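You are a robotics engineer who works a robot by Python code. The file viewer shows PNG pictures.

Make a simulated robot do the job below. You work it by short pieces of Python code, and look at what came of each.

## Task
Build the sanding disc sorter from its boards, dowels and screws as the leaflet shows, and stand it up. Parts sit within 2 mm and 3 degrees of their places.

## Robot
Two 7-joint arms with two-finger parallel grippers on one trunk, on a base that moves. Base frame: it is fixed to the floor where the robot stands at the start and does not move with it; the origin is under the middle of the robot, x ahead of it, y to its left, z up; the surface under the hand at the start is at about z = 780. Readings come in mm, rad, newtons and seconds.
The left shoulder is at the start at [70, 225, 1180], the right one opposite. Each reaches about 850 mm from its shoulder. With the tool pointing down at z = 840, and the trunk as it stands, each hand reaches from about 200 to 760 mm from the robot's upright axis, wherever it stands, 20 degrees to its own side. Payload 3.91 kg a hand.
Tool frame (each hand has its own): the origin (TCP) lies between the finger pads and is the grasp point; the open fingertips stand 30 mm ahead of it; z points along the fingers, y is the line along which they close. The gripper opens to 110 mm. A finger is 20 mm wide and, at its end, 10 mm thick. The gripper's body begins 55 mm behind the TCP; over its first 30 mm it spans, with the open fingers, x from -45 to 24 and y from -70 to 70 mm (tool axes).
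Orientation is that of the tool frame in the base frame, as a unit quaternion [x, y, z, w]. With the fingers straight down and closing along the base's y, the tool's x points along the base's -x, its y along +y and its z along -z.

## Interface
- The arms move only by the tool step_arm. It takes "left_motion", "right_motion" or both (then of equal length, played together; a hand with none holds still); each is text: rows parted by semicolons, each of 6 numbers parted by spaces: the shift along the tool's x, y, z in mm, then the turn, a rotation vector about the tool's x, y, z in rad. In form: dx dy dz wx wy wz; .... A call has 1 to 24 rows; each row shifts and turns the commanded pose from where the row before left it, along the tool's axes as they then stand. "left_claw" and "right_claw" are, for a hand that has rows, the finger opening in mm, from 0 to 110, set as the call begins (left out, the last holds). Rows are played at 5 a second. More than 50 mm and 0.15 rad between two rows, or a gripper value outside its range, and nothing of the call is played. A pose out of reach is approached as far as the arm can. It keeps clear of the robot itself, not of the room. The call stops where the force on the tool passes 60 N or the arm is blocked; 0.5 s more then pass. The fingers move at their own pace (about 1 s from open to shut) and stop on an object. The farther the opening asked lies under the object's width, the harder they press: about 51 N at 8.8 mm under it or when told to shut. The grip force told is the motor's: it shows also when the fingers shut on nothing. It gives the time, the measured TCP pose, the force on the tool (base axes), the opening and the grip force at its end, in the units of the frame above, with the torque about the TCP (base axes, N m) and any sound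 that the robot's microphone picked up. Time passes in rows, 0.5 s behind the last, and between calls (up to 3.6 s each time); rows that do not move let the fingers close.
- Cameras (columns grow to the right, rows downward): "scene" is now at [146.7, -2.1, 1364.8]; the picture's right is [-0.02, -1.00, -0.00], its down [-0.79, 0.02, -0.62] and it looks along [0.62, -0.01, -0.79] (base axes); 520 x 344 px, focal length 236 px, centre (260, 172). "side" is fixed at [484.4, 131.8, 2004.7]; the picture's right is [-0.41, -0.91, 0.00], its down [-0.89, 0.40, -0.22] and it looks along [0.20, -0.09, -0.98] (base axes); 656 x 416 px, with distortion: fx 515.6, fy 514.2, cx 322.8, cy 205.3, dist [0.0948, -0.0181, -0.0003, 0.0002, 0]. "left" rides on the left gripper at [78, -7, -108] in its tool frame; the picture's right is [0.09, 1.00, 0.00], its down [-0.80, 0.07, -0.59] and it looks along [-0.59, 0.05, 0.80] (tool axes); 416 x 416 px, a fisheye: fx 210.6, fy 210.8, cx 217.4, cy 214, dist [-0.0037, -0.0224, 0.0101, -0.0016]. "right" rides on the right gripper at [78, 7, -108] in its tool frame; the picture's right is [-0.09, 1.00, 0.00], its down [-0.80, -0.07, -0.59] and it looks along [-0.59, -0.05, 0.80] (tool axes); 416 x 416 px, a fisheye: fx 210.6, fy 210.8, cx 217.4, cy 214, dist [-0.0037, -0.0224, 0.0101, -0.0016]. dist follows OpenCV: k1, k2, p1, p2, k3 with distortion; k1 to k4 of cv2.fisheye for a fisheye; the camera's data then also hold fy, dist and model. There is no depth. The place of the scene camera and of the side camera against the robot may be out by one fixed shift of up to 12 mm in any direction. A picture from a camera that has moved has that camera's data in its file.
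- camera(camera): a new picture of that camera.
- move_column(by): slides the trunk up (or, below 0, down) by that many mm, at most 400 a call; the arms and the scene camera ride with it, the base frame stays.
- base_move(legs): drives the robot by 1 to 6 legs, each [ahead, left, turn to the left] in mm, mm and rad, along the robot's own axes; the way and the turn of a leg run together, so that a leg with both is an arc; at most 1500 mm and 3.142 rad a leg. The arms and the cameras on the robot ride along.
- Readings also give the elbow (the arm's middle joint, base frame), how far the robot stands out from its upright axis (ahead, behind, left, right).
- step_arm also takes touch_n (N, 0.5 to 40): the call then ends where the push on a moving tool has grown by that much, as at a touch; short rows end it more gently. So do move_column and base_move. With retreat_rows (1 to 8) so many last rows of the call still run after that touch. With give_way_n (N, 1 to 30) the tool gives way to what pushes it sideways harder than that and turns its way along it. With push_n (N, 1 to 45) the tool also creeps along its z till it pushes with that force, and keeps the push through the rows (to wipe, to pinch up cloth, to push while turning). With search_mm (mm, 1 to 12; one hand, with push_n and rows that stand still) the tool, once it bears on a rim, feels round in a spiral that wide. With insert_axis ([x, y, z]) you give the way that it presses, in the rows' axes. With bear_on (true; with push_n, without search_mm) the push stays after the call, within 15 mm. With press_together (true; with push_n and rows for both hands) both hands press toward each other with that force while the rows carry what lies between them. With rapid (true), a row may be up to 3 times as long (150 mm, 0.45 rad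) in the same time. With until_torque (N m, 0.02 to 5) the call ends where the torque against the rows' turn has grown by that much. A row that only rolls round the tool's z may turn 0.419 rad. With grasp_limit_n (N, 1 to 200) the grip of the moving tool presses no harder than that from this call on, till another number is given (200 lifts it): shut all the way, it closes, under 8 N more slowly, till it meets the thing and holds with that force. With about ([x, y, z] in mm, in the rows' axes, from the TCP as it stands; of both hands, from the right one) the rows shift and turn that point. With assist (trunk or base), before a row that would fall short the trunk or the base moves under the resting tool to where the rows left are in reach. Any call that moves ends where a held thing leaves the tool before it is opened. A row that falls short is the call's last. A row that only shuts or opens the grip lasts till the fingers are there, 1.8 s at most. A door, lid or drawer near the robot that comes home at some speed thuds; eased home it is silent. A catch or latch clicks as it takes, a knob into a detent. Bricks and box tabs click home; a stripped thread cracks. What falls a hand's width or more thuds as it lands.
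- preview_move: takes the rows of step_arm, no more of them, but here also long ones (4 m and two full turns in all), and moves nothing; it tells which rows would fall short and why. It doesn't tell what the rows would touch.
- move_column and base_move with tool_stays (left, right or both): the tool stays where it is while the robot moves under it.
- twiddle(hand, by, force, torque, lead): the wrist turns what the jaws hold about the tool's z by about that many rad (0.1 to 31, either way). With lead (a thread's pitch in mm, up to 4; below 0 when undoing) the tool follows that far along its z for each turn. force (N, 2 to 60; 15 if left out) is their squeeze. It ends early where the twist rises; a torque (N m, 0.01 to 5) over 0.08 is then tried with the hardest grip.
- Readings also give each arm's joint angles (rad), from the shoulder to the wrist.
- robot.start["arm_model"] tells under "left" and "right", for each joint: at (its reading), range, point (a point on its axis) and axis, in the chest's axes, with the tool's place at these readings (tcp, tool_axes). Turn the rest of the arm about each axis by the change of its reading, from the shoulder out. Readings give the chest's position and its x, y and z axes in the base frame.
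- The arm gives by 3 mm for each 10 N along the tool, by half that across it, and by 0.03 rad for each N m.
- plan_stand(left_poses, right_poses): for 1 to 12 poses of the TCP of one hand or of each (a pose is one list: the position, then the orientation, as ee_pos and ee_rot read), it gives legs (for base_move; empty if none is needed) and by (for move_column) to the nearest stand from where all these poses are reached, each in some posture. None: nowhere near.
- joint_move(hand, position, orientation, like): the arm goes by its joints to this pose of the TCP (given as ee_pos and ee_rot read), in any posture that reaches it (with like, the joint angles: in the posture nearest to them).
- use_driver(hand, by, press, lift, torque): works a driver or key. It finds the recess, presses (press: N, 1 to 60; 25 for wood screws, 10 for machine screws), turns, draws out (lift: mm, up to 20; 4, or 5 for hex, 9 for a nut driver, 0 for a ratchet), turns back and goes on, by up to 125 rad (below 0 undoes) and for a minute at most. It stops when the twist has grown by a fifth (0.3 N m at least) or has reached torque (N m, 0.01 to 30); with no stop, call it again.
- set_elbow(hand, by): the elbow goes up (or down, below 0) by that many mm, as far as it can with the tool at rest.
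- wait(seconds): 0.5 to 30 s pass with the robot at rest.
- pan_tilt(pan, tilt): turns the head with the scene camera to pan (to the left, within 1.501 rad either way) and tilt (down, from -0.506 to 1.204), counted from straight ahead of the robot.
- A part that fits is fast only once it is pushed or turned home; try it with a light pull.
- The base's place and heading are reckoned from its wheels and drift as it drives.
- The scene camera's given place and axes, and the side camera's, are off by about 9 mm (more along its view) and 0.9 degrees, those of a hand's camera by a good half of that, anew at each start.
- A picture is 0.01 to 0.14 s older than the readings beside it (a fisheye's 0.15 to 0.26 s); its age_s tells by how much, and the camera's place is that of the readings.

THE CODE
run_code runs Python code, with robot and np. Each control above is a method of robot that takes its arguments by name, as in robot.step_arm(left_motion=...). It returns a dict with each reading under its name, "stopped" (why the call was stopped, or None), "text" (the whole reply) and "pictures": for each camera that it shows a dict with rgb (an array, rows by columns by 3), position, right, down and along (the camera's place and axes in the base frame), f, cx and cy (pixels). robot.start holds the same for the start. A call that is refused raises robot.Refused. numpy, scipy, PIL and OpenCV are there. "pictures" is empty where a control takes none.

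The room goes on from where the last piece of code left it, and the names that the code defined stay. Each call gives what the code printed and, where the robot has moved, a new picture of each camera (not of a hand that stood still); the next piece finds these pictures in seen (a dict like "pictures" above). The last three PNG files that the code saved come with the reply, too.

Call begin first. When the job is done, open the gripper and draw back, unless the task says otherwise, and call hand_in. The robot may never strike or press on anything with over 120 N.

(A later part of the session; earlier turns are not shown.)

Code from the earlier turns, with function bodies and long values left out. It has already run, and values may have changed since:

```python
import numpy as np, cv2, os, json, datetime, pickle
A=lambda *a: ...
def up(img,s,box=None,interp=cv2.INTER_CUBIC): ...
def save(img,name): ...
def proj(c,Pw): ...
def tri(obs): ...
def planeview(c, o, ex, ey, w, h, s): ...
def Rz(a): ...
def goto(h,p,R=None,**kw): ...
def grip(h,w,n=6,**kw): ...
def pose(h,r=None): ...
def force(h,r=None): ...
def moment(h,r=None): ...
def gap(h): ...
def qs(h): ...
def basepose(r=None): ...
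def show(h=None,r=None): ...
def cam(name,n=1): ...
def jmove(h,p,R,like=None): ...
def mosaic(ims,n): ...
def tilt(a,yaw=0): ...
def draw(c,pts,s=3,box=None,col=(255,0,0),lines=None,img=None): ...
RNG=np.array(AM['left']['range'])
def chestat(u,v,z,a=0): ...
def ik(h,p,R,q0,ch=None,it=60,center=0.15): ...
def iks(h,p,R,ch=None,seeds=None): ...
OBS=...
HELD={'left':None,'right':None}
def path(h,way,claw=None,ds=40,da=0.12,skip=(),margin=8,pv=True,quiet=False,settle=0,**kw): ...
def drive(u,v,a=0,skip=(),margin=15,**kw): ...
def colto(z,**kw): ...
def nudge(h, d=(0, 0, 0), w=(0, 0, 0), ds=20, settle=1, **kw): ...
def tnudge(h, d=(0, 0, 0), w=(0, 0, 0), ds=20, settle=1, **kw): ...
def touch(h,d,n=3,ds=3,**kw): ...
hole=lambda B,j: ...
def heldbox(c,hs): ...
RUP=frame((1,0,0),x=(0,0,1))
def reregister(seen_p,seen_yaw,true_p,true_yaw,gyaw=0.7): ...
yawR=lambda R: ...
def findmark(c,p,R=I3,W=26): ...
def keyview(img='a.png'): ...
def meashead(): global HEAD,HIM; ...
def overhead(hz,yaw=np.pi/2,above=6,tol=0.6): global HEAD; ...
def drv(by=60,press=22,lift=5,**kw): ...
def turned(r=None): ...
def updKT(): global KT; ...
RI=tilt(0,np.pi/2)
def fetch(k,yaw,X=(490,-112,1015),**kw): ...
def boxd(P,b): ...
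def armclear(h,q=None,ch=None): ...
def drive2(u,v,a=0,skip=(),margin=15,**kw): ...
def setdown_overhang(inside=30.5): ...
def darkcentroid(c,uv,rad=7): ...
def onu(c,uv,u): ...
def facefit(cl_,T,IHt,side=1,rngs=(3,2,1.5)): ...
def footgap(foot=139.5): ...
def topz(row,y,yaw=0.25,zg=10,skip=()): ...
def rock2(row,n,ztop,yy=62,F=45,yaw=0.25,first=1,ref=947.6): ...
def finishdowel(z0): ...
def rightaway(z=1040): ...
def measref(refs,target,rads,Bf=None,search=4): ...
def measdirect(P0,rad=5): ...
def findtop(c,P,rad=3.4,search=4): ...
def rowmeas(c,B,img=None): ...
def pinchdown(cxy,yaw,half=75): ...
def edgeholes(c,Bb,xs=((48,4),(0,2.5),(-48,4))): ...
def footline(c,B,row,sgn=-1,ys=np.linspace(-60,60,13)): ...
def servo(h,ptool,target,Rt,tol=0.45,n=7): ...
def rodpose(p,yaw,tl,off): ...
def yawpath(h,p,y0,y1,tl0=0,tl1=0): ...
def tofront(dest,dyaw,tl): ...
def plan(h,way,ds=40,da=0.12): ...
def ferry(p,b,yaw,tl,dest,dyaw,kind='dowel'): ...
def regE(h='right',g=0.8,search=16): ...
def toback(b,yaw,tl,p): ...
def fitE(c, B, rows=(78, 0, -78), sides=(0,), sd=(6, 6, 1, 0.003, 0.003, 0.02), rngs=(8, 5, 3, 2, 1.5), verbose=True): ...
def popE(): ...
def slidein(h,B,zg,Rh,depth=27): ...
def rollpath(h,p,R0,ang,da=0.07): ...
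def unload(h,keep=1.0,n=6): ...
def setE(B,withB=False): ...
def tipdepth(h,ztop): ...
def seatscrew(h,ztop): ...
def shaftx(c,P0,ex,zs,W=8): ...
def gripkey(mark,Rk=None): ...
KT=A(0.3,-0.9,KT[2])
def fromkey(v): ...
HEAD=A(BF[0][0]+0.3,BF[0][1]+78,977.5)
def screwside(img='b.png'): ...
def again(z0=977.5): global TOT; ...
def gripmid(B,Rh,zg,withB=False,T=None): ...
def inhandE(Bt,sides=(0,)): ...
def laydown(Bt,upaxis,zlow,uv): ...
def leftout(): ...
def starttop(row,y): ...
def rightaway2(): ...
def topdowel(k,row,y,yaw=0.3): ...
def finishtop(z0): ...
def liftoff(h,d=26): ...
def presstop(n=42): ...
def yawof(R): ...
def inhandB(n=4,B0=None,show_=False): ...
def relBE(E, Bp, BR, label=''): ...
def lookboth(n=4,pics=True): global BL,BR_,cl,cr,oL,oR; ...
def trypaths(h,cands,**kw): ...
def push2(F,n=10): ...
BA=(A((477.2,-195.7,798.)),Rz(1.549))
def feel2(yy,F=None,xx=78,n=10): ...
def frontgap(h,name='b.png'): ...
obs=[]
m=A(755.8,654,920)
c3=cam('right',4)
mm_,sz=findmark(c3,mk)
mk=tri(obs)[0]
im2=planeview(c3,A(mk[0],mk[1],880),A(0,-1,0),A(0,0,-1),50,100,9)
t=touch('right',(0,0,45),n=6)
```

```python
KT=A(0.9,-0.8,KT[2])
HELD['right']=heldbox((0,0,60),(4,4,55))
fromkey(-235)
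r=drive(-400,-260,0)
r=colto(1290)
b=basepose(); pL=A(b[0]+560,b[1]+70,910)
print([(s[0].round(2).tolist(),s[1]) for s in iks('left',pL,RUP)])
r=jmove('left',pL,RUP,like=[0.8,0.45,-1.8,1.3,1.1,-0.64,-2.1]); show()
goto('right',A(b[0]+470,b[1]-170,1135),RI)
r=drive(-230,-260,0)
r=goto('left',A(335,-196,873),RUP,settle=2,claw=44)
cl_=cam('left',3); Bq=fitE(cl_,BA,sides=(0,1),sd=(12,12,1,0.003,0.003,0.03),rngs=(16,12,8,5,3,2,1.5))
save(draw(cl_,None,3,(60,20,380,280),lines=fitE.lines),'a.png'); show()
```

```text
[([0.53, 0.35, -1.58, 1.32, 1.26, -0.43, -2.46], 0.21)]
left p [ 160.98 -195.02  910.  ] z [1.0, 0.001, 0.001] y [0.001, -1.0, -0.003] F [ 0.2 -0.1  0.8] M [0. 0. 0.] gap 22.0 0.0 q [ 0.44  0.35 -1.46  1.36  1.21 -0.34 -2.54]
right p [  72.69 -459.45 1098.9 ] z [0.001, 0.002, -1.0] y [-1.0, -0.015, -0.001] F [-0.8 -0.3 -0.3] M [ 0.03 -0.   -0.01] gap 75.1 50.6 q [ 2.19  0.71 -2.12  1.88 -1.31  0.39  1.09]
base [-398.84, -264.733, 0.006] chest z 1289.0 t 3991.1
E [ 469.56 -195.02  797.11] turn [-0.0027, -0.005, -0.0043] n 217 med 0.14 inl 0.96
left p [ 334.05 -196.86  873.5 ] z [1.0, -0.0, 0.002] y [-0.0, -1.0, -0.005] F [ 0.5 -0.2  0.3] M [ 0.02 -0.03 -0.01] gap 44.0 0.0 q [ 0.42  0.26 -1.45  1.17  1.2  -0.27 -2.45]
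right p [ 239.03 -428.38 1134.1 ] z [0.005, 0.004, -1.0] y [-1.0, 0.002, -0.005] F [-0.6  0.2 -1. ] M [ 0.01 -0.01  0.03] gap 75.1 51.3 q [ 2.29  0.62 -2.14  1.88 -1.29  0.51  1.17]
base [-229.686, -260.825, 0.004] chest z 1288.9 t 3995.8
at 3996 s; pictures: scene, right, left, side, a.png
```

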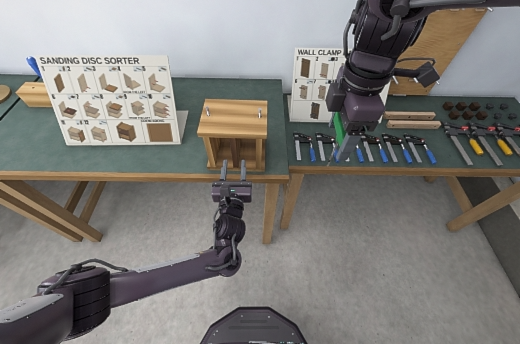

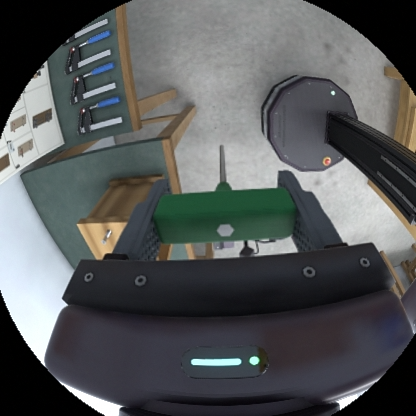

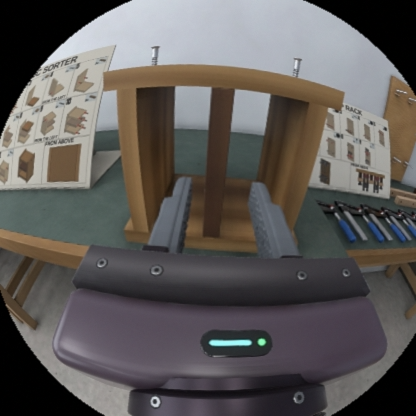

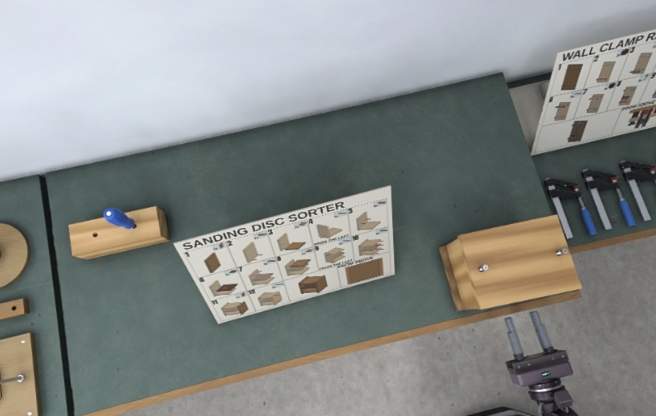

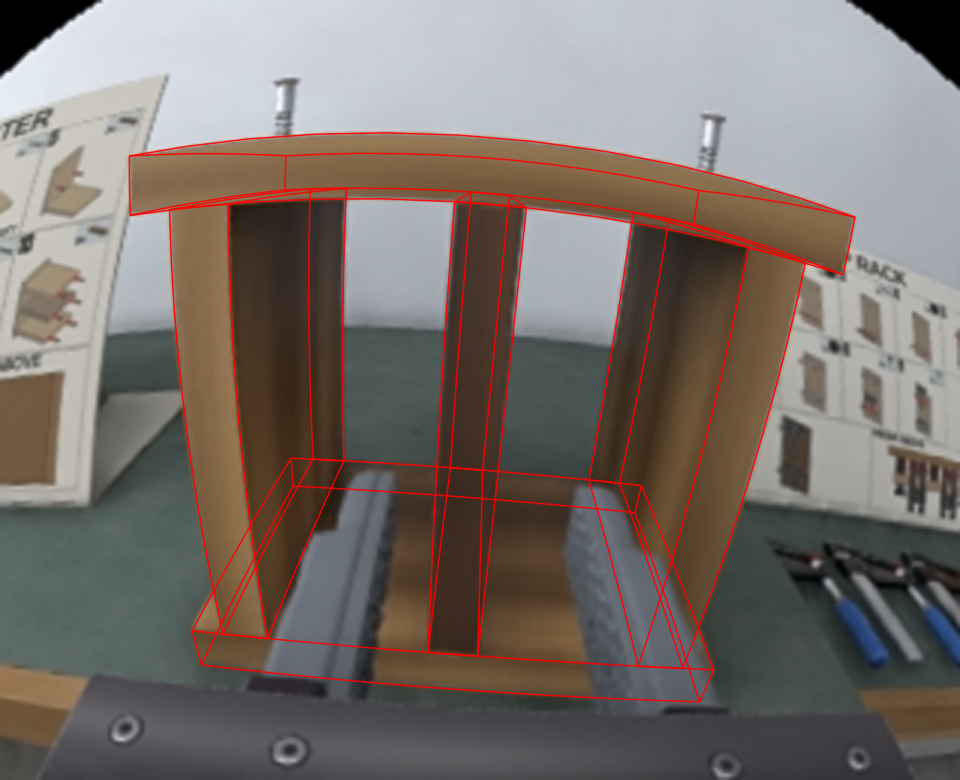

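```python
reregister(Bq[0],yawR(Bq[1]),BA[0],yawR(BA[1]),0.7)
for b in ((-90,-234),(-100,-220),(-110,-234)):
    for cz in (1290,1310):
        ch=chestat(b[0],b[1],cz,0)
        print(b,cz,[ [round(float(x),2) for x in ik('right',A(478,vv,1130),RI,qs('right'),ch)[1:]] for vv in (-118,-274)],[np.round(x,2) for x in ik('left',A(448,-196,873),RUP,qs('left'),ch)])
Ry=Rz(yawR(BA[1])-np.pi/2); tgt=BA[0].copy(); tgt[2]=873; tgt=tgt-Ry[:,0]*29; print(tgt)
SAVE=dict(OBS); popE()
r=goto('left',tgt-Ry[:,0]*90,Ry@RUP,margin=3,settle=1)
e=tgt-Ry[:,0]*90-pose('left')[0]; print(e.round(1)); nudge('left',e*A(0,0.7,0.7))
t=touch('left',Ry[:,0]*45,n=4); t=t or touch('left',Ry[:,0]*(tgt[0]-pose('left')[0][0]),n=4); print(t,(pose('left')[0]-tgt).round(1))
OBS.update(SAVE)
r=drive(-100,-230,0,tool_stays='left')
print((pose('left')[0]-tgt).round(1),force('left'))
cl_=cam('left',3); Bq=fitE(cl_,BA,sides=(0,1),sd=(6,6,1,0.003,0.003,0.02),rngs=(8,5,3,2,1.5))
save(draw(cl_,None,2,lines=fitE.lines),'a.png'); show()
```

```text
frame shift [ 7.64 -0.68  0.  ] 0.003
(-90, -234) 1290 [[60.13, 0.0], [0.0, 0.22]] [array([ 0.37,  0.21, -1.46,  1.17,  1.24, -0.26, -2.5 ]), np.float64(0.0), np.float64(0.22)]
(-90, -234) 1310 [[66.3, 0.0], [0.0, 0.24]] [array([ 0.36,  0.17, -1.46,  1.06,  1.24, -0.23, -2.44]), np.float64(0.0), np.float64(0.23)]
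(-100, -220) 1290 [[30.52, 0.0], [0.0, 0.21]] [array([ 0.4 ,  0.16, -1.46,  1.1 ,  1.23, -0.27, -2.49]), np.float64(0.0), np.float64(0.23)]
(-100, -220) 1310 [[13.7, 0.0], [0.0, 0.24]] [array([ 0.38,  0.11, -1.46,  0.99,  1.22, -0.23, -2.43]), np.float64(0.0), np.float64(0.24)]
(-110, -234) 1290 [[30.46, 0.0], [0.01, 0.21]] [array([ 0.41,  0.19, -1.45,  1.11,  1.21, -0.27, -2.46]), np.float64(0.0), np.float64(0.26)]
(-110, -234) 1310 [[30.69, 0.0], [0.01, 0.23]] [array([ 0.4 ,  0.15, -1.45,  1.  ,  1.2 , -0.24, -2.4 ]), np.float64(0.0), np.float64(0.27)]
[ 448.21 -195.07  873.  ]
[-0.9  2.  -0.8]
False [ 2.1  1.1 -1. ]
[-3.3  1.5  0.8] [-0.58 -0.17 -1.3 ]
E [ 474.41 -197.78  799.33] turn [-0.0057, -0.0037, -0.0034] n 125 med 0.15 inl 0.97
left p [ 444.91 -193.61  873.8 ] z [1.0, -0.02, 0.001] y [-0.02, -1.0, 0.004] F [-0.6 -0.2 -1.3] M [-0.01 -0.    0.  ] gap 44.0 0.0 q [ 0.41  0.21 -1.48  1.16  1.22 -0.27 -2.47]
right p [ 367.9  -396.62 1135.2 ] z [0.005, 0.004, -1.0] y [-1.0, -0.001, -0.005] F [0.1 0.4 0.4] M [-0.02  0.01  0.01] gap 75.1 51.0 q [ 2.29  0.62 -2.14  1.88 -1.29  0.51  1.17]
base [-99.24, -227.171, 0.008] chest z 1288.8 t 4007.4
at 4007 s; pictures: scene, right, left, side, a.png
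```

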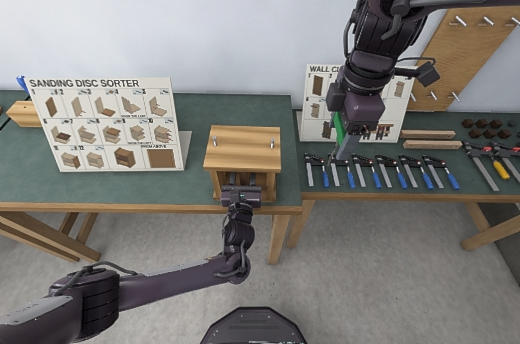

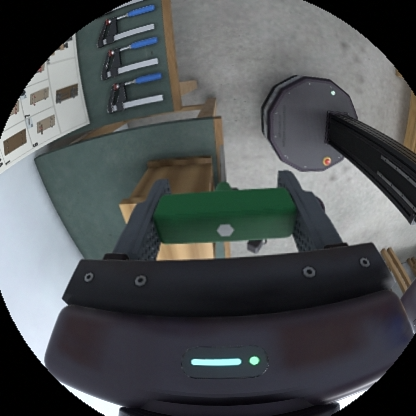

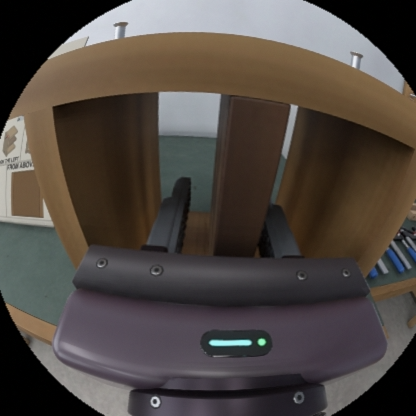

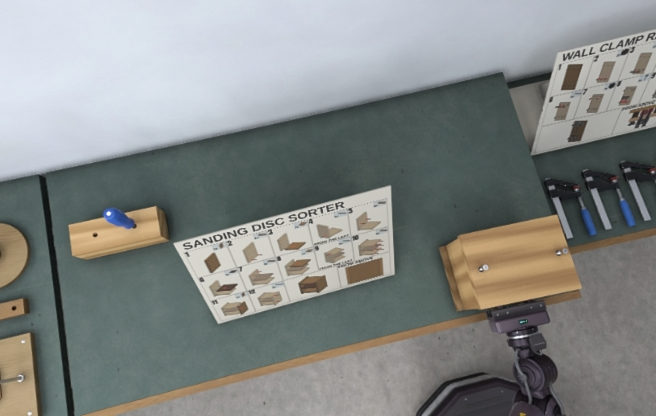

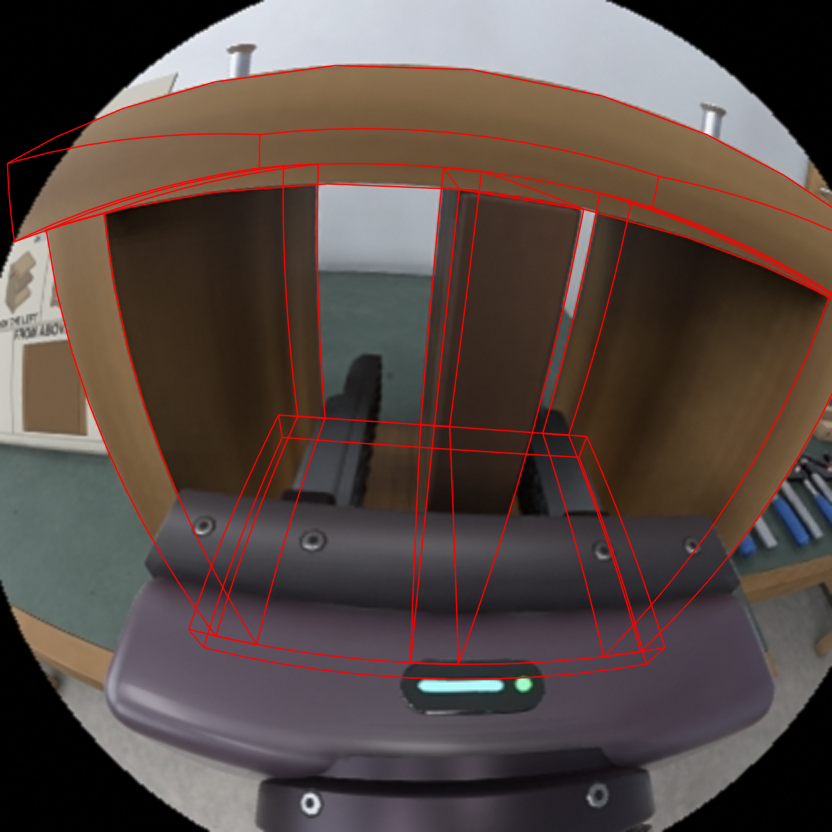

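```python
reregister(Bq[0],yawR(Bq[1]),BA[0],yawR(BA[1]),0.3)
for b in ((-90,-150),(-90,-170),(-90,-190),(-110,-170),(-70,-170)):
    for cz in (1290,1320):
        ch=chestat(b[0],b[1],cz,0)
        print(b,cz,[ [round(float(x),2) for x in ik('right',A(478,vv,1128),RI,qs('right'),ch)[1:]] for vv in (-118,-274)],[np.round(x,2).tolist() for x in ik('left',A(448,-196,873),RUP,qs('left'),ch)])
print(RNG)
```

```text
frame shift [2.79 2.08 0.  ] 0.001
(-90, -150) 1290 [[0.01, 0.22], [0.0, 0.21]] [[0.39, -0.06, -1.47, 0.89, 1.26, -0.26, -2.51], 0.0, 0.2]
(-90, -150) 1320 [[0.01, 0.24], [0.0, 0.23]] [[0.37, -0.15, -1.46, 0.67, 1.24, -0.19, -2.39], 0.0, 0.22]
(-90, -170) 1290 [[0.01, 0.15], [0.0, 0.21]] [[0.39, 0.01, -1.48, 0.97, 1.26, -0.27, -2.51], 0.0, 0.2]
(-90, -170) 1320 [[0.01, 0.16], [0.0, 0.23]] [[0.37, -0.07, -1.46, 0.77, 1.25, -0.2, -2.4], 0.0, 0.22]
(-90, -190) 1290 [[0.02, 0.07], [0.0, 0.22]] [[0.39, 0.07, -1.48, 1.04, 1.26, -0.27, -2.51], 0.0, 0.2]
(-90, -190) 1320 [[0.02, 0.08], [0.0, 0.24]] [[0.37, 0.0, -1.47, 0.86, 1.25, -0.21, -2.41], 0.0, 0.22]
(-110, -170) 1290 [[0.02, 0.07], [0.0, 0.21]] [[0.43, -0.02, -1.47, 0.9, 1.23, -0.28, -2.46], 0.0, 0.24]
(-110, -170) 1320 [[0.02, 0.08], [0.0, 0.22]] [[0.41, -0.11, -1.47, 0.69, 1.21, -0.22, -2.35], 0.0, 0.26]
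(-70, -170) 1290 [[0.01, 0.22], [0.0, 0.22]] [[0.34, 0.02, -1.46, 1.03, 1.29, -0.24, -2.57], 0.01, 0.18]
(-70, -170) 1320 [[0.01, 0.23], [0.0, 0.25]] [[0.34, -0.05, -1.48, 0.84, 1.28, -0.2, -2.45], 0.0, 0.18]
[[-1.15  2.97]
 [-0.4   2.57]
 [-2.57  2.57]
 [ 0.03  2.51]
 [-1.47  1.47]
 [-2.01  2.01]
 [-3.    3.  ]]
at 4007 s; pictures: none, as the robot has not moved
```

```python
e=tgt-pose('left')[0]; print(e); nudge('left',e*A(0,1,0))
r=drive(-85,-160,0,tool_stays='left')
def centremid():
    global cl_,Bq
    cl_=cam('left',3); Bq=fitE(cl_,BA,sides=(0,1),sd=(6,6,1,0.003,0.003,0.02),rngs=(8,5,3,2,1.5))
    p,R=pose('left'); e=R.T@(Bq[0]+A(0,0,75)-p); print('centre in tool',e.round(1),'yaw err',round(yawR(Bq[1])-np.pi/2-np.arctan2(R[1,2],R[0,2]),4))
    return e
e=centremid()
tnudge('left',(0,e[1]*0.9,0),settle=2)
e=centremid()
reregister(Bq[0],yawR(Bq[1]),BA[0],yawR(BA[1]),0.3)
if abs(e[1])<1.2:
    grip('left',0,n=7); print(gap('left'),force('left').round(1),moment('left').round(2))
show()
```

```text
[ 0.52 -3.51 -0.8 ]
E [ 479.02 -196.24  798.05] turn [-0.0046, -0.0052, -0.001] n 104 med 0.13 inl 0.93
centre in tool [ 0.5 -0.4 30.7] yaw err -0.0022
E [ 480.01 -196.39  797.62] turn [-0.0043, -0.0042, -0.0014] n 103 med 0.16 inl 0.92
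centre in tool [ 0.7 -0.3 30. ] yaw err -0.0026
frame shift [-2.81  0.69  0.  ] 0.0004
17.7 [-3.1 -0.8  0.4] [-0.03 -0.37  0.09]
left p [ 447.33 -195.07  872.1 ] z [1.0, -0.023, 0.0] y [-0.023, -1.0, 0.0] F [-3.1 -0.8  0.4] M [-0.03 -0.37  0.09] gap 17.7 51.4 q [ 0.39  0.01 -1.48  0.99  1.25 -0.25 -2.52]
right p [ 380.33 -329.4  1134.  ] z [0.002, 0.003, -1.0] y [-1.0, -0.003, -0.002] F [ 1.1  0.5 -0.2] M [ 0.02 -0.02 -0.01] gap 75.1 51.1 q [ 2.29  0.62 -2.14  1.87 -1.29  0.51  1.17]
base [-91.526, -160.972, 0.011] chest z 1290.4 t 4013.3
at 4013 s; pictures: scene, right, left, side
```

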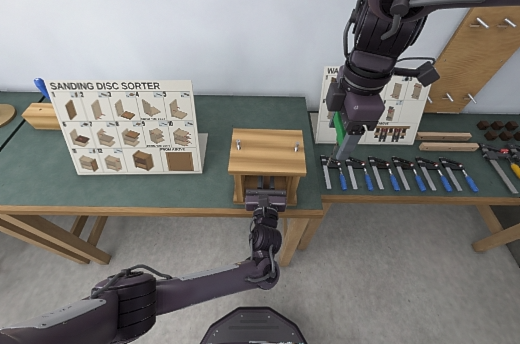

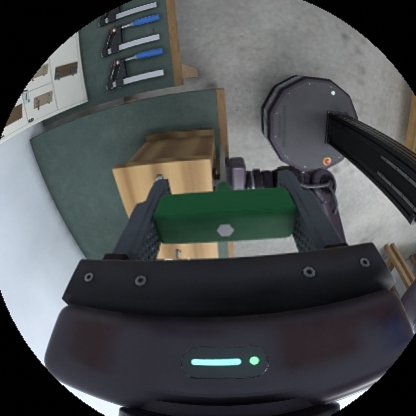

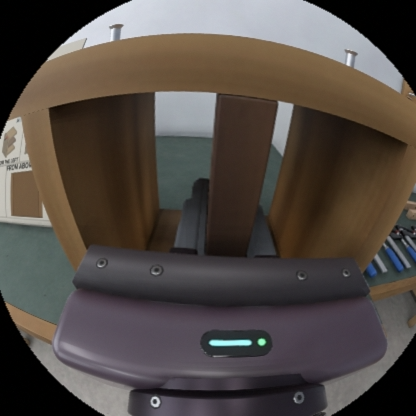

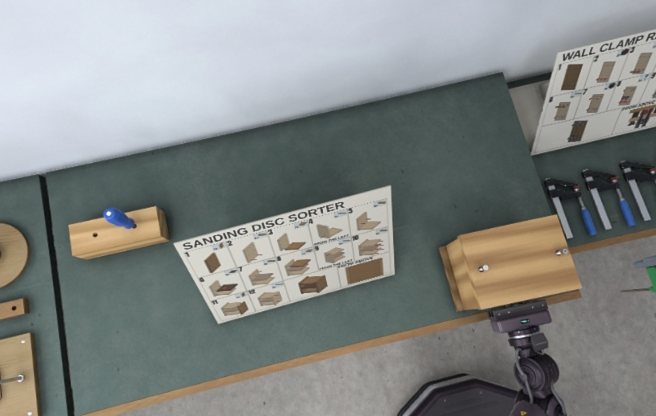

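```python
BO=(A(BA[0][0],BA[0][1],966),BA[1].copy())
hp6=hole(BO,6); hp1=hole(BO,1); OBS.pop('screw',None); OBS.pop('screw2',None)
def screwside(img='b.png'):
    c=cam('left',2); im=planeview(c,A(HEAD[0],HEAD[1],995),A(0,-1,0),A(0,0,-1),40,50,12)
    for z in (976,986,996,1006,1016): cv2.drawMarker(im,(240,int((1020-z)*12)),(255,0,0),cv2.MARKER_CROSS,11,1)
    return im
HEAD=A(hp1[0],hp1[1],995); s1=screwside()
HEAD=A(hp6[0],hp6[1],995)
r=path('right',[(A(400,-250,1140),RI),(A(HEAD[0],HEAD[1]-20,1140),RI)])
overhead(995)
save(mosaic([screwside(),cv2.resize(HIM,(480,600)),s1],3),'a.png'); show('right'); print(HEAD)
```

```text
head [ 476.98 -118.64  995.  ] 0.62
   head [ 476.82 -123.97  995.  ] 0.5
   head [ 476.9  -117.72  995.  ] 0.5
   head [ 478.4  -118.14  995.  ] 0.56
   head [ 477.98 -118.22  995.  ] 0.58
centred 4 [  0.45  -0.95 127.36] [0.005, -0.001, -1.0]
right p [ 477.63 -116.08 1113.1 ] z [0.001, -0.006, -1.0] y [-1.0, 0.006, -0.001] F [-0.4 -0.5 -0.5] M [ 0.01  0.   -0.05] gap 75.1 50.6 q [ 2.03 -0.17 -2.14  0.99 -1.28  0.72  1.15]
[ 478.51 -117.65  993.9 ]
at 4022 s; pictures: scene, right, left, side, a.png
```

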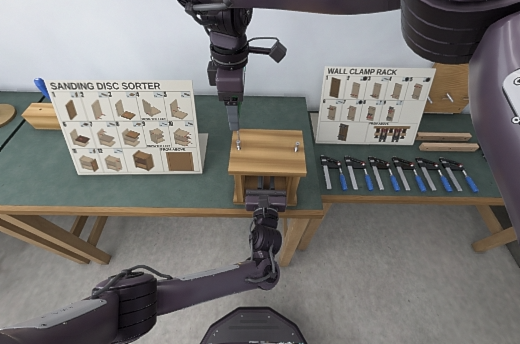

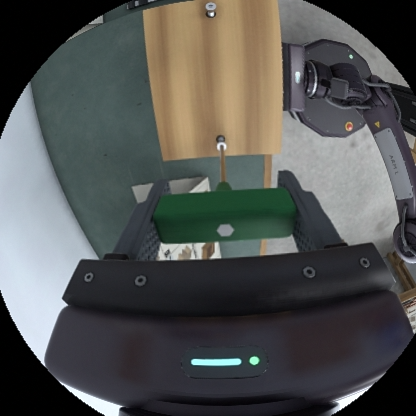

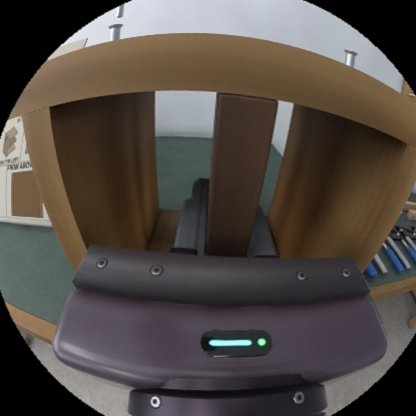

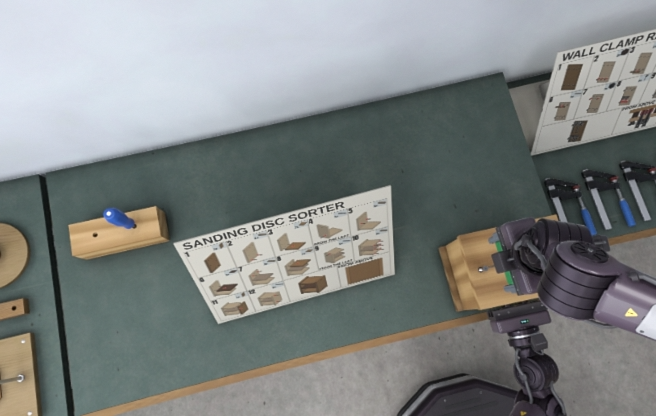

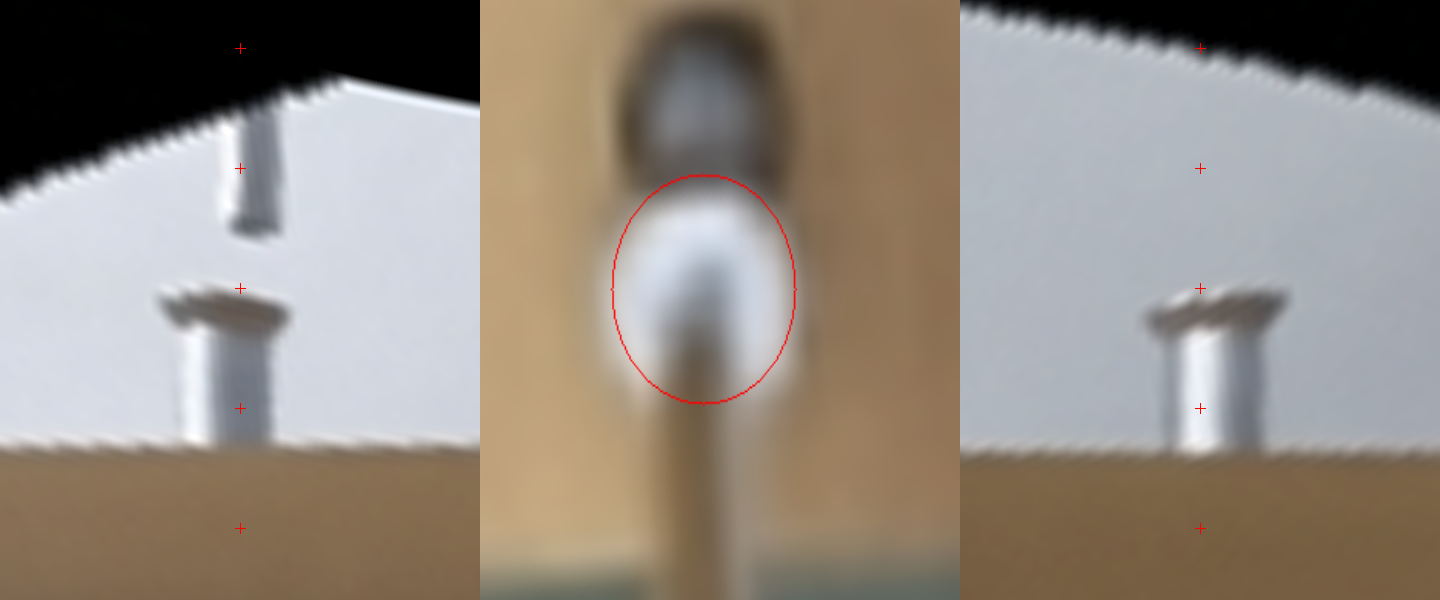

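```python
KT=A(2.3,-0.8,KT[2])
nudge('right',(0,2.1,0),settle=2)
s1=screwside(); c=cam('right',3)
save(mosaic([s1,cv2.resize(planeview(c,A(HEAD[0],HEAD[1],994.3),A(1,0,0),A(0,1,0),26,32.5,12),(480,600))],2),'a.png'); show('right')
```

```text
right p [ 476.46 -116.   1112.4 ] z [0.001, -0.006, -1.0] y [-1.0, 0.006, -0.001] F [ 0.3 -0.7 -0.6] M [-0.02 -0.02 -0.01] gap 75.1 51.0 q [ 2.03 -0.18 -2.14  0.98 -1.28  0.72  1.15]
at 4023 s; pictures: scene, side, a.png
```

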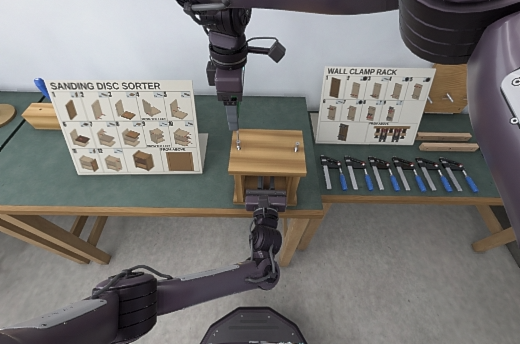

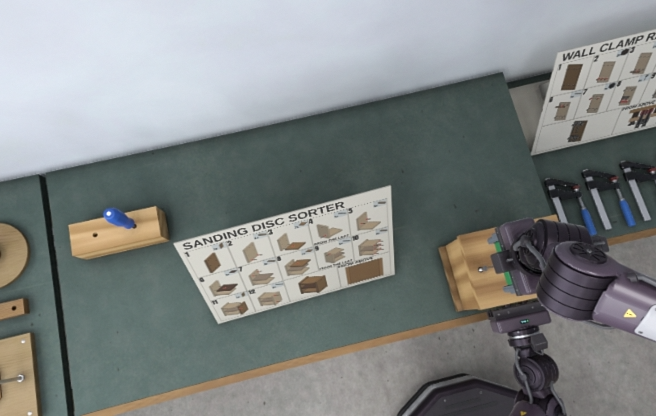

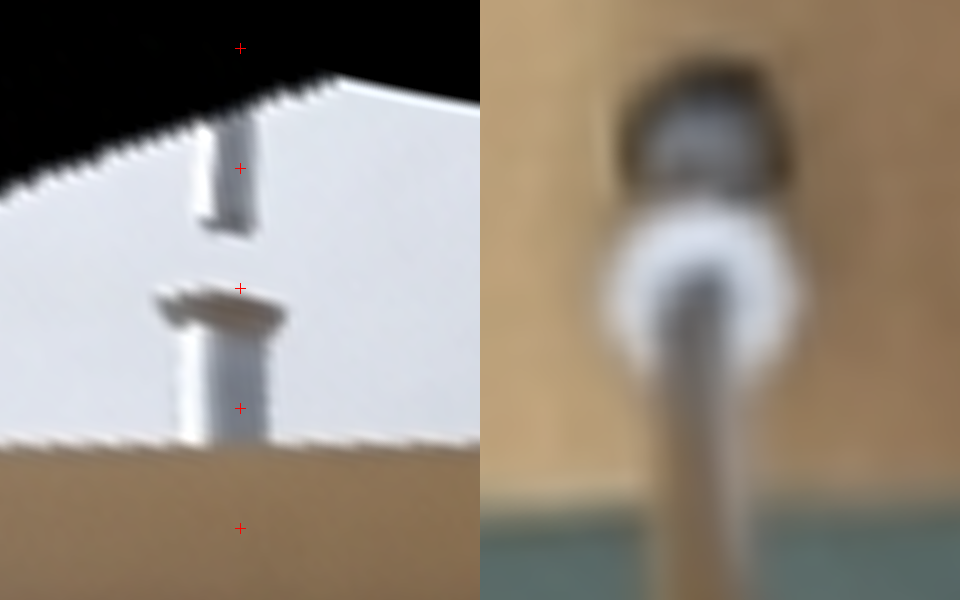

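```python
KT=A(1.8,-0.8,KT[2])
r=drv()
TOT=turned(r); print(TOT); print(r['text'][:500]); save(screwside(),'a.png')
```

```text
>> stops so far: 2, the hardest at 79 N | turned: 13.648
right p [ 477.22 -116.82 1103.9 ] z [0.012, 0.001, -1.0] y [-0.246, 0.969, -0.002] F [ 0.5  0.6 -1. ] M [ 0.   -0.01  0.03] gap 75.1 50.6 q [ 1.88 -0.14 -1.89  0.89 -1.48  0.45  2.33]
time 61 tip [ 477.04 -117.9   990.68] mark [ -0.3    0.35 -16.1 ] left [ 445.89 -194.03  872.  ] [-3.6  1.7 -0.1]
13.648
t: 4083.2
left_ee_pos: [316.4, -302.5, 872.0]
left_ee_rot: [0.698, -0.104, 0.701, 0.106]
left_contact_force: [-3.0, 2.6, -0.1]
left_moment: [-0.06, -0.38, 0.24]
left_finger_gap: 17.7
left_finger_force: 50.9
left_joint angles: [0.386, -0.003, -1.484, 0.974, 1.26, -0.244, -2.52]
left_elbow: [41.5, 24.1, 1016.7]
right_ee_pos: [367.9, -237.0, 1103.9]
right_ee_rot: [0.016, 1.0, -0.001, 0.006]
right_contact_force: [0.6, 0.4, -1.0]
right_moment: [0.0, -0.01, 0.03]
right_finger_gap: 75.1
right_finger_fo
at 4083 s; pictures: scene, right, left, side, a.png
```

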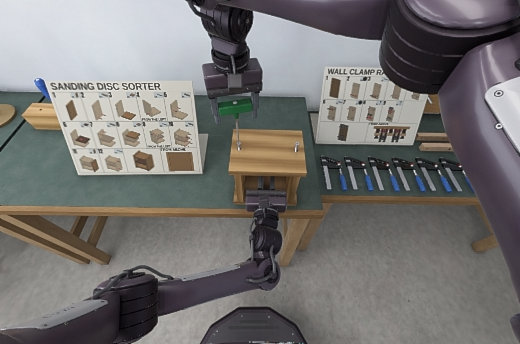

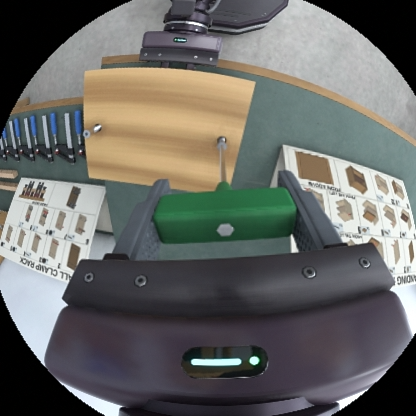

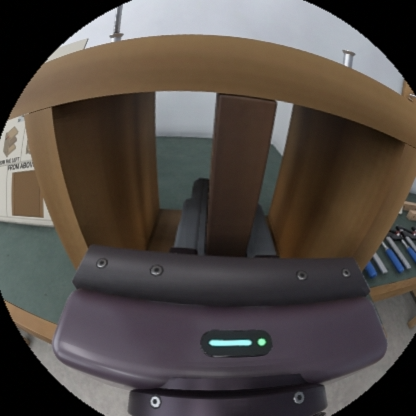

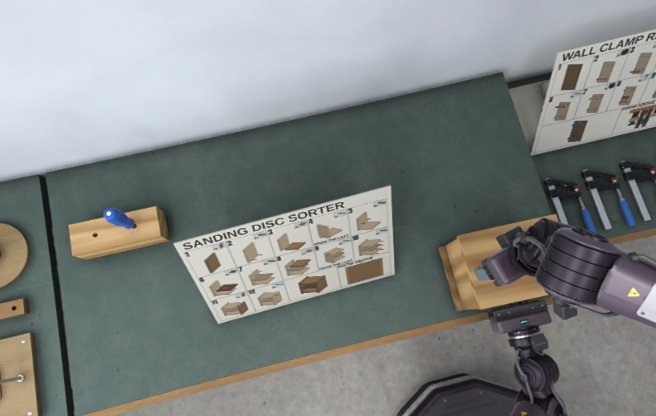

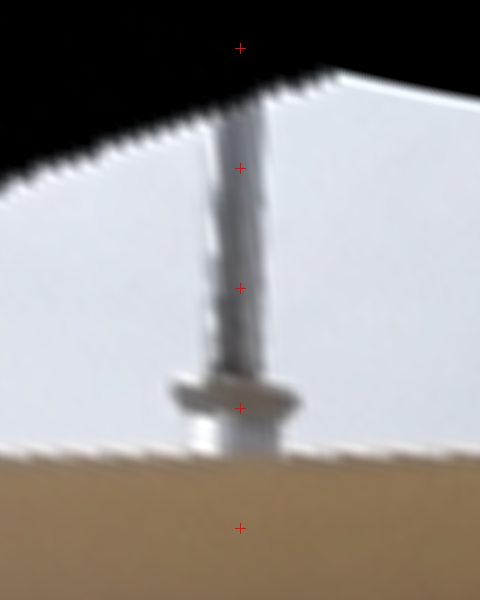

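```python
def again2(z0,floor=966.0):
    global TOT
    updKT(); hz=max(z0-TOT/(2*np.pi)*3,floor)
    nudge('right',(0,0,6))
    overhead(hz); r=drv(); TOT+=turned(r); print('total',round(TOT,1),'stopped:',r['stopped']); return r
for i in range(2):
    r=again2(994.3)
    if r['stopped'] or 'grown' in r['text']: break
save(HIM,'a.png')
```

```text
head [ 479.51 -115.82  987.78] 0.56
   head [ 478.68 -116.32  987.78] 0.6
   head [ 478.68 -115.99  987.78] 0.57
centred 2 [  2.01  -0.56 128.44] [-0.005, -0.0, -1.0]
   >> stops so far: 2, the hardest at 79 N | turned: 13.963
right p [ 478.91 -116.54 1097.  ] z [0.013, 0.006, -1.0] y [-0.26, 0.966, 0.002] F [-0.3 -0.7 -0.3] M [-0.03 -0.02  0.02] gap 75.1 50.8 q [ 1.85 -0.12 -1.86  0.89 -1.48  0.41  2.31]
time 54 tip [ 478.85 -117.14  983.03] mark [ -0.3    0.39 -16.23] left [ 445.49 -194.46  873.2 ] [0.8 3.  2.5]
total 27.6 stopped: None
   head [ 480.12 -118.85  981.12] 0.56
   head [ 480.54 -118.27  981.12] 0.65
centred 1 [  1.71  -1.04 127.42] [0.003, 0.003, -1.0]
   >> stops so far: 2, the hardest at 79 N | turned: 3.299
right p [ 481.31 -117.31 1096.4 ] z [0.01, 0.01, -1.0] y [-0.112, 0.994, 0.009] F [-0.7 -0.1 -0.6] M [-0.01 -0.02  0.01] gap 75.1 50.3 q [ 1.84 -0.12 -1.86  0.88 -1.48  0.41  2.45]
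time 57 tip [ 480.78 -117.14  982.42] mark [ -0.3    0.15 -16.02] left [ 445.63 -194.21  871.1 ] [2.  3.6 2.1]
total 30.9 stopped: None
at 4208 s; pictures: scene, right, side, a.png
```

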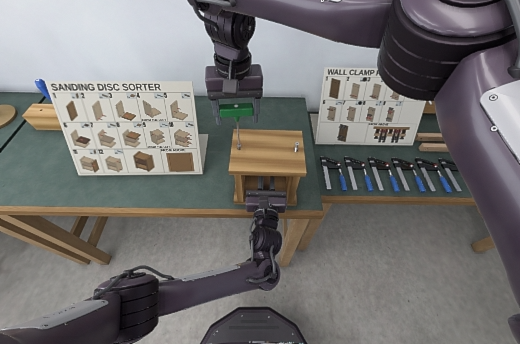

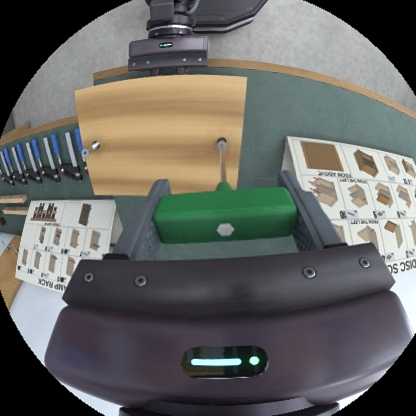

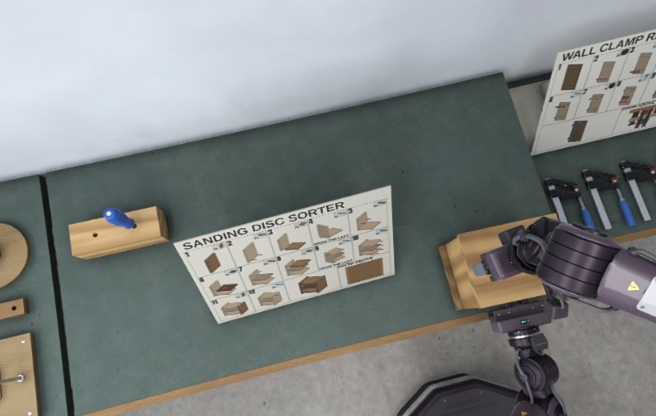

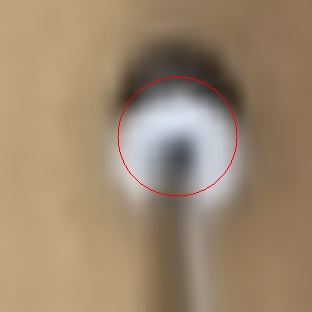

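```python
print(r['text'][-520:])
def findhead(c,p,W=26):
    s=12; im=planeview(c,p,A(1,0,0),A(0,1,0),W,W,s).astype(np.float32)
    sc=(im[...,2]+5)/(im[...,0]+5); g=im.mean(-1); n=sc.shape[0]
    k=int(7*s); ky,kx=np.mgrid[-k:k+1,-k:k+1]; kr=np.hypot(kx,ky)/s
    keep=~((np.abs(kx)<2.6*s)&(ky>0))
    ring=(kr>2.6)&(kr<4.4)&keep; out=(kr>5.6)&(kr<6.8)&keep; K=(ring/ring.sum()-out/out.sum()).astype(np.float32)
    b=im[...,2]; lo=np.median(b); hi=np.percentile(b,98)
    m=np.clip((b-lo)/max(hi-lo,25),0,1)*np.clip((sc-0.7)/0.2,0,1)
    r=cv2.filter2D(m.astype(np.float32),-1,K,borderType=cv2.BORDER_REPLICATE); j,i=np.unravel_index(r.argmax(),r.shape)
    q=A(p)+A(i/s-W/2,j/s-W/2,0); im=im.clip(0,255).astype(np.uint8); cv2.circle(im,(i,j),5*s,(255,0,0),1)
    return q,float(r.max()),im
updKT(); nudge('right',(0,0,6))
overhead(994.3-TOT/(2*np.pi)*3)
save(up(HIM,2),'a.png'); print(HEAD)
```

```text
2, -0.02, 0.01]
right_finger_gap: 75.1
right_finger_force: 50.3
right_joint angles: [1.845, -0.122, -1.861, 0.88, -1.482, 0.408, 2.452]
right_elbow: [111.1, -382.7, 1371.4]
trunk travel left (down, up): [-789.0, 151.0]
robot x, y, heading: [-190.8, -121.8, -0.27]
stands out: [620.0, 265.0, 281.0, 286.0]
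chest position: [-182.3, -124.0, 1293.3]
chest axes: [[0.9637, -0.2668, -0.0044], [0.2668, 0.9638, -0.0005], [0.0044, -0.0007, 1.0]]
head pan, tilt: [-0.002, 0.949]
stops so far: 2, the hardest at 79 N
turned: 3.299
   head [ 480.5  -116.67  979.54] 0.92
   head [ 481.75 -116.59  979.54] 0.94
   head [ 481.42 -116.42  979.54] 0.93
centred 2 [  1.85  -0.85 127.36] [0.002, 0.004, -1.0]
[ 481.93 -116.62  979.98]
at 4215 s; pictures: scene, right, left, side, a.png
```

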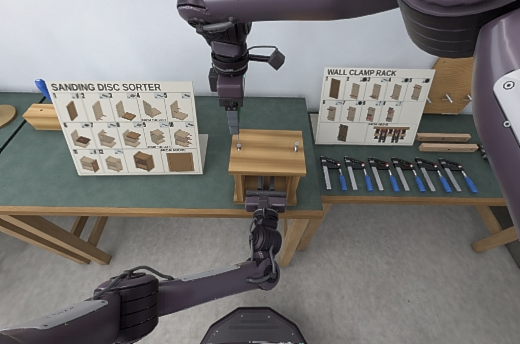

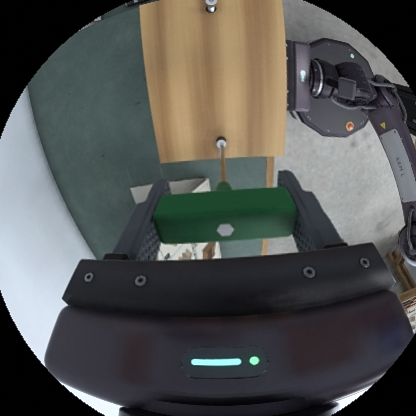

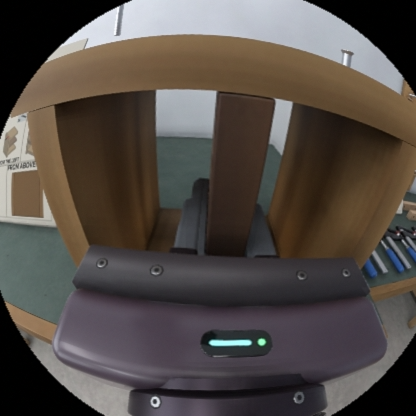

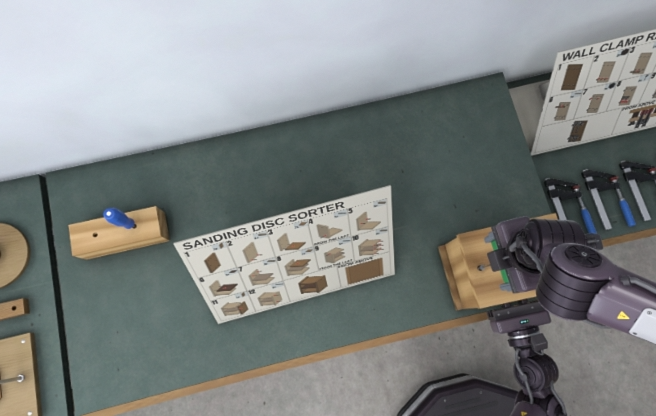

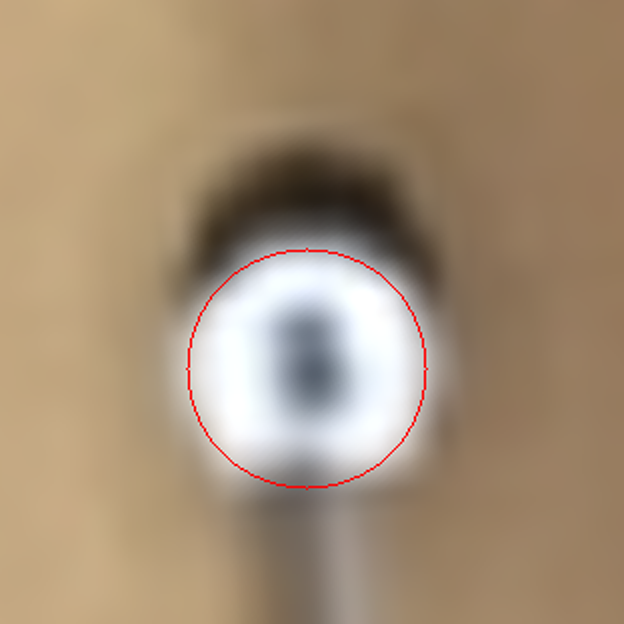

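```python
r=drv(); TOT+=turned(r); print('total',round(TOT,1),r['stopped'])
if not (r['stopped'] or 'grown' in r['text']):
    r=again2(994.3)
save(up(HIM,2),'a.png')
```

```text
>> stops so far: 2, the hardest at 79 N | turned: 13.753
right p [ 481.45 -117.06 1089.1 ] z [0.01, 0.003, -1.0] y [-0.319, 0.948, -0.0] F [-0.5  0.1 -0.6] M [ 0.01 -0.01 -0.02] gap 75.1 50.4 q [ 1.83 -0.13 -1.86  0.86 -1.48  0.39  2.23]
time 55 tip [ 481.09 -118.05  974.98] mark [ -0.3    0.49 -16.22] left [ 445.14 -193.62  872.2 ] [0.3 3.8 0. ]
total 44.7 None
   head [ 481.1  -116.79  972.97] 0.94
   head [ 480.43 -116.79  972.97] 0.92
centred 1 [  1.9   -1.18 127.44] [-0.003, 0.003, -1.0]
   >> stops so far: 2, the hardest at 79 N | turned: 13.945
right p [ 481.38 -117.91 1083.7 ] z [0.013, 0.006, -1.0] y [-0.258, 0.966, 0.002] F [-0.3 -0.3 -0.8] M [0.05 0.   0.  ] gap 75.1 51.0 q [ 1.8  -0.12 -1.84  0.87 -1.48  0.36  2.3 ]
time 57 tip [ 481.32 -118.5   969.83] mark [ -0.3    0.35 -15.67] left [ 446.97 -193.82  872.6 ] [-1.1  1.2  1.3]
total 58.6 stopped: None
at 4333 s; pictures: scene, right, left, side, a.png
```

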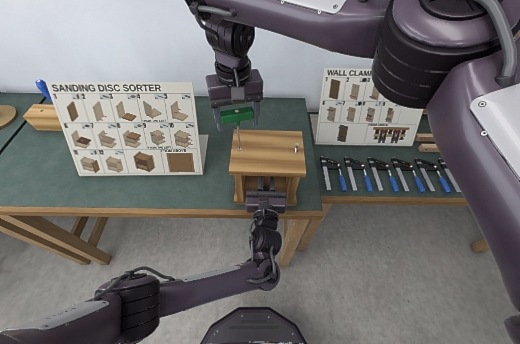

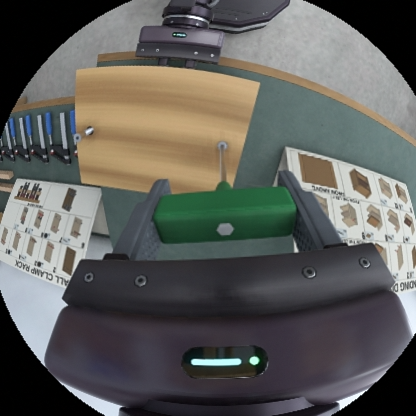

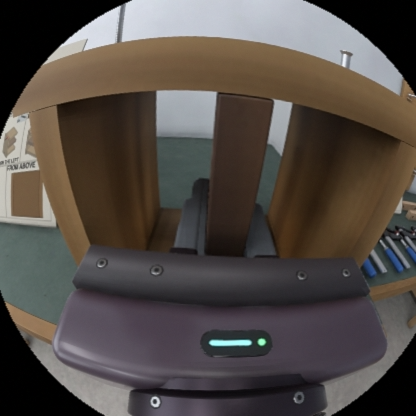

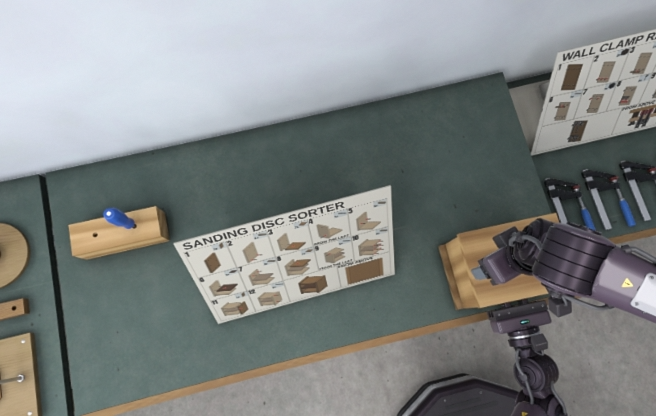

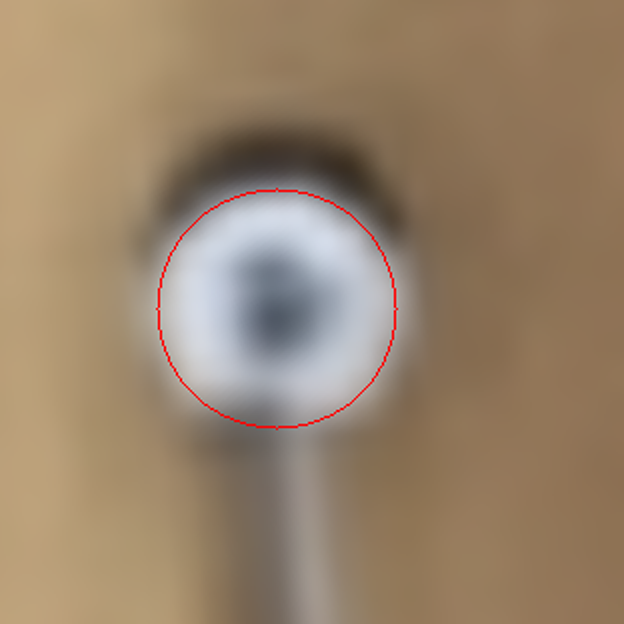

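```python
r=again2(994.3)
print(r['text'][:200]); print(r['text'][-300:])
save(up(HIM,2),'a.png')
```

```text
head [ 482.12 -115.98  966.32] 0.9
   head [ 483.03 -116.48  966.32] 0.92
centred 1 [  1.45  -0.98 129.19] [0.001, 0.003, -1.0]
   >> stops so far: 2, the hardest at 79 N | turned: 3.508 | stopped: the twist has grown
right p [ 482.07 -117.4  1075.5 ] z [0.009, 0.011, -1.0] y [-0.815, 0.579, -0.001] F [-1.5  0.7  1. ] M [-0.03  0.06 -0.01] gap 75.1 50.6 q [ 1.79 -0.13 -1.84  0.85 -1.48  0.36  1.6 ]
STOPPED the twist has grown
time 21 tip [ 482.72 -118.03  961.12] mark [ -0.3    0.15 -16.1 ] left [ 445.31 -194.2   871.4 ] [-4.   1.6 -0.6]
total 62.1 stopped: the twist has grown
t: 4359.3
left_ee_pos: [315.8, -302.5, 871.4]
left_ee_rot: [0.699, -0.106, 0.699, 0.108]
left_contact_force: [-3.4, 2.6, -0.6]
left_moment: [-0.03, -0.36, 0.32]
left_finger_gap: 17.7
left_finger_force
, -121.8, -0.27]
stands out: [630.0, 265.0, 281.0, 286.0]
chest position: [-184.8, -125.1, 1289.3]
chest axes: [[0.9637, -0.267, -0.0038], [0.267, 0.9637, -0.0004], [0.0037, -0.0007, 1.0]]
head pan, tilt: [-0.002, 0.949]
stops so far: 2, the hardest at 79 N
turned: 3.508
stopped: the twist has grown
at 4359 s; pictures: scene, right, left, side, a.png
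```

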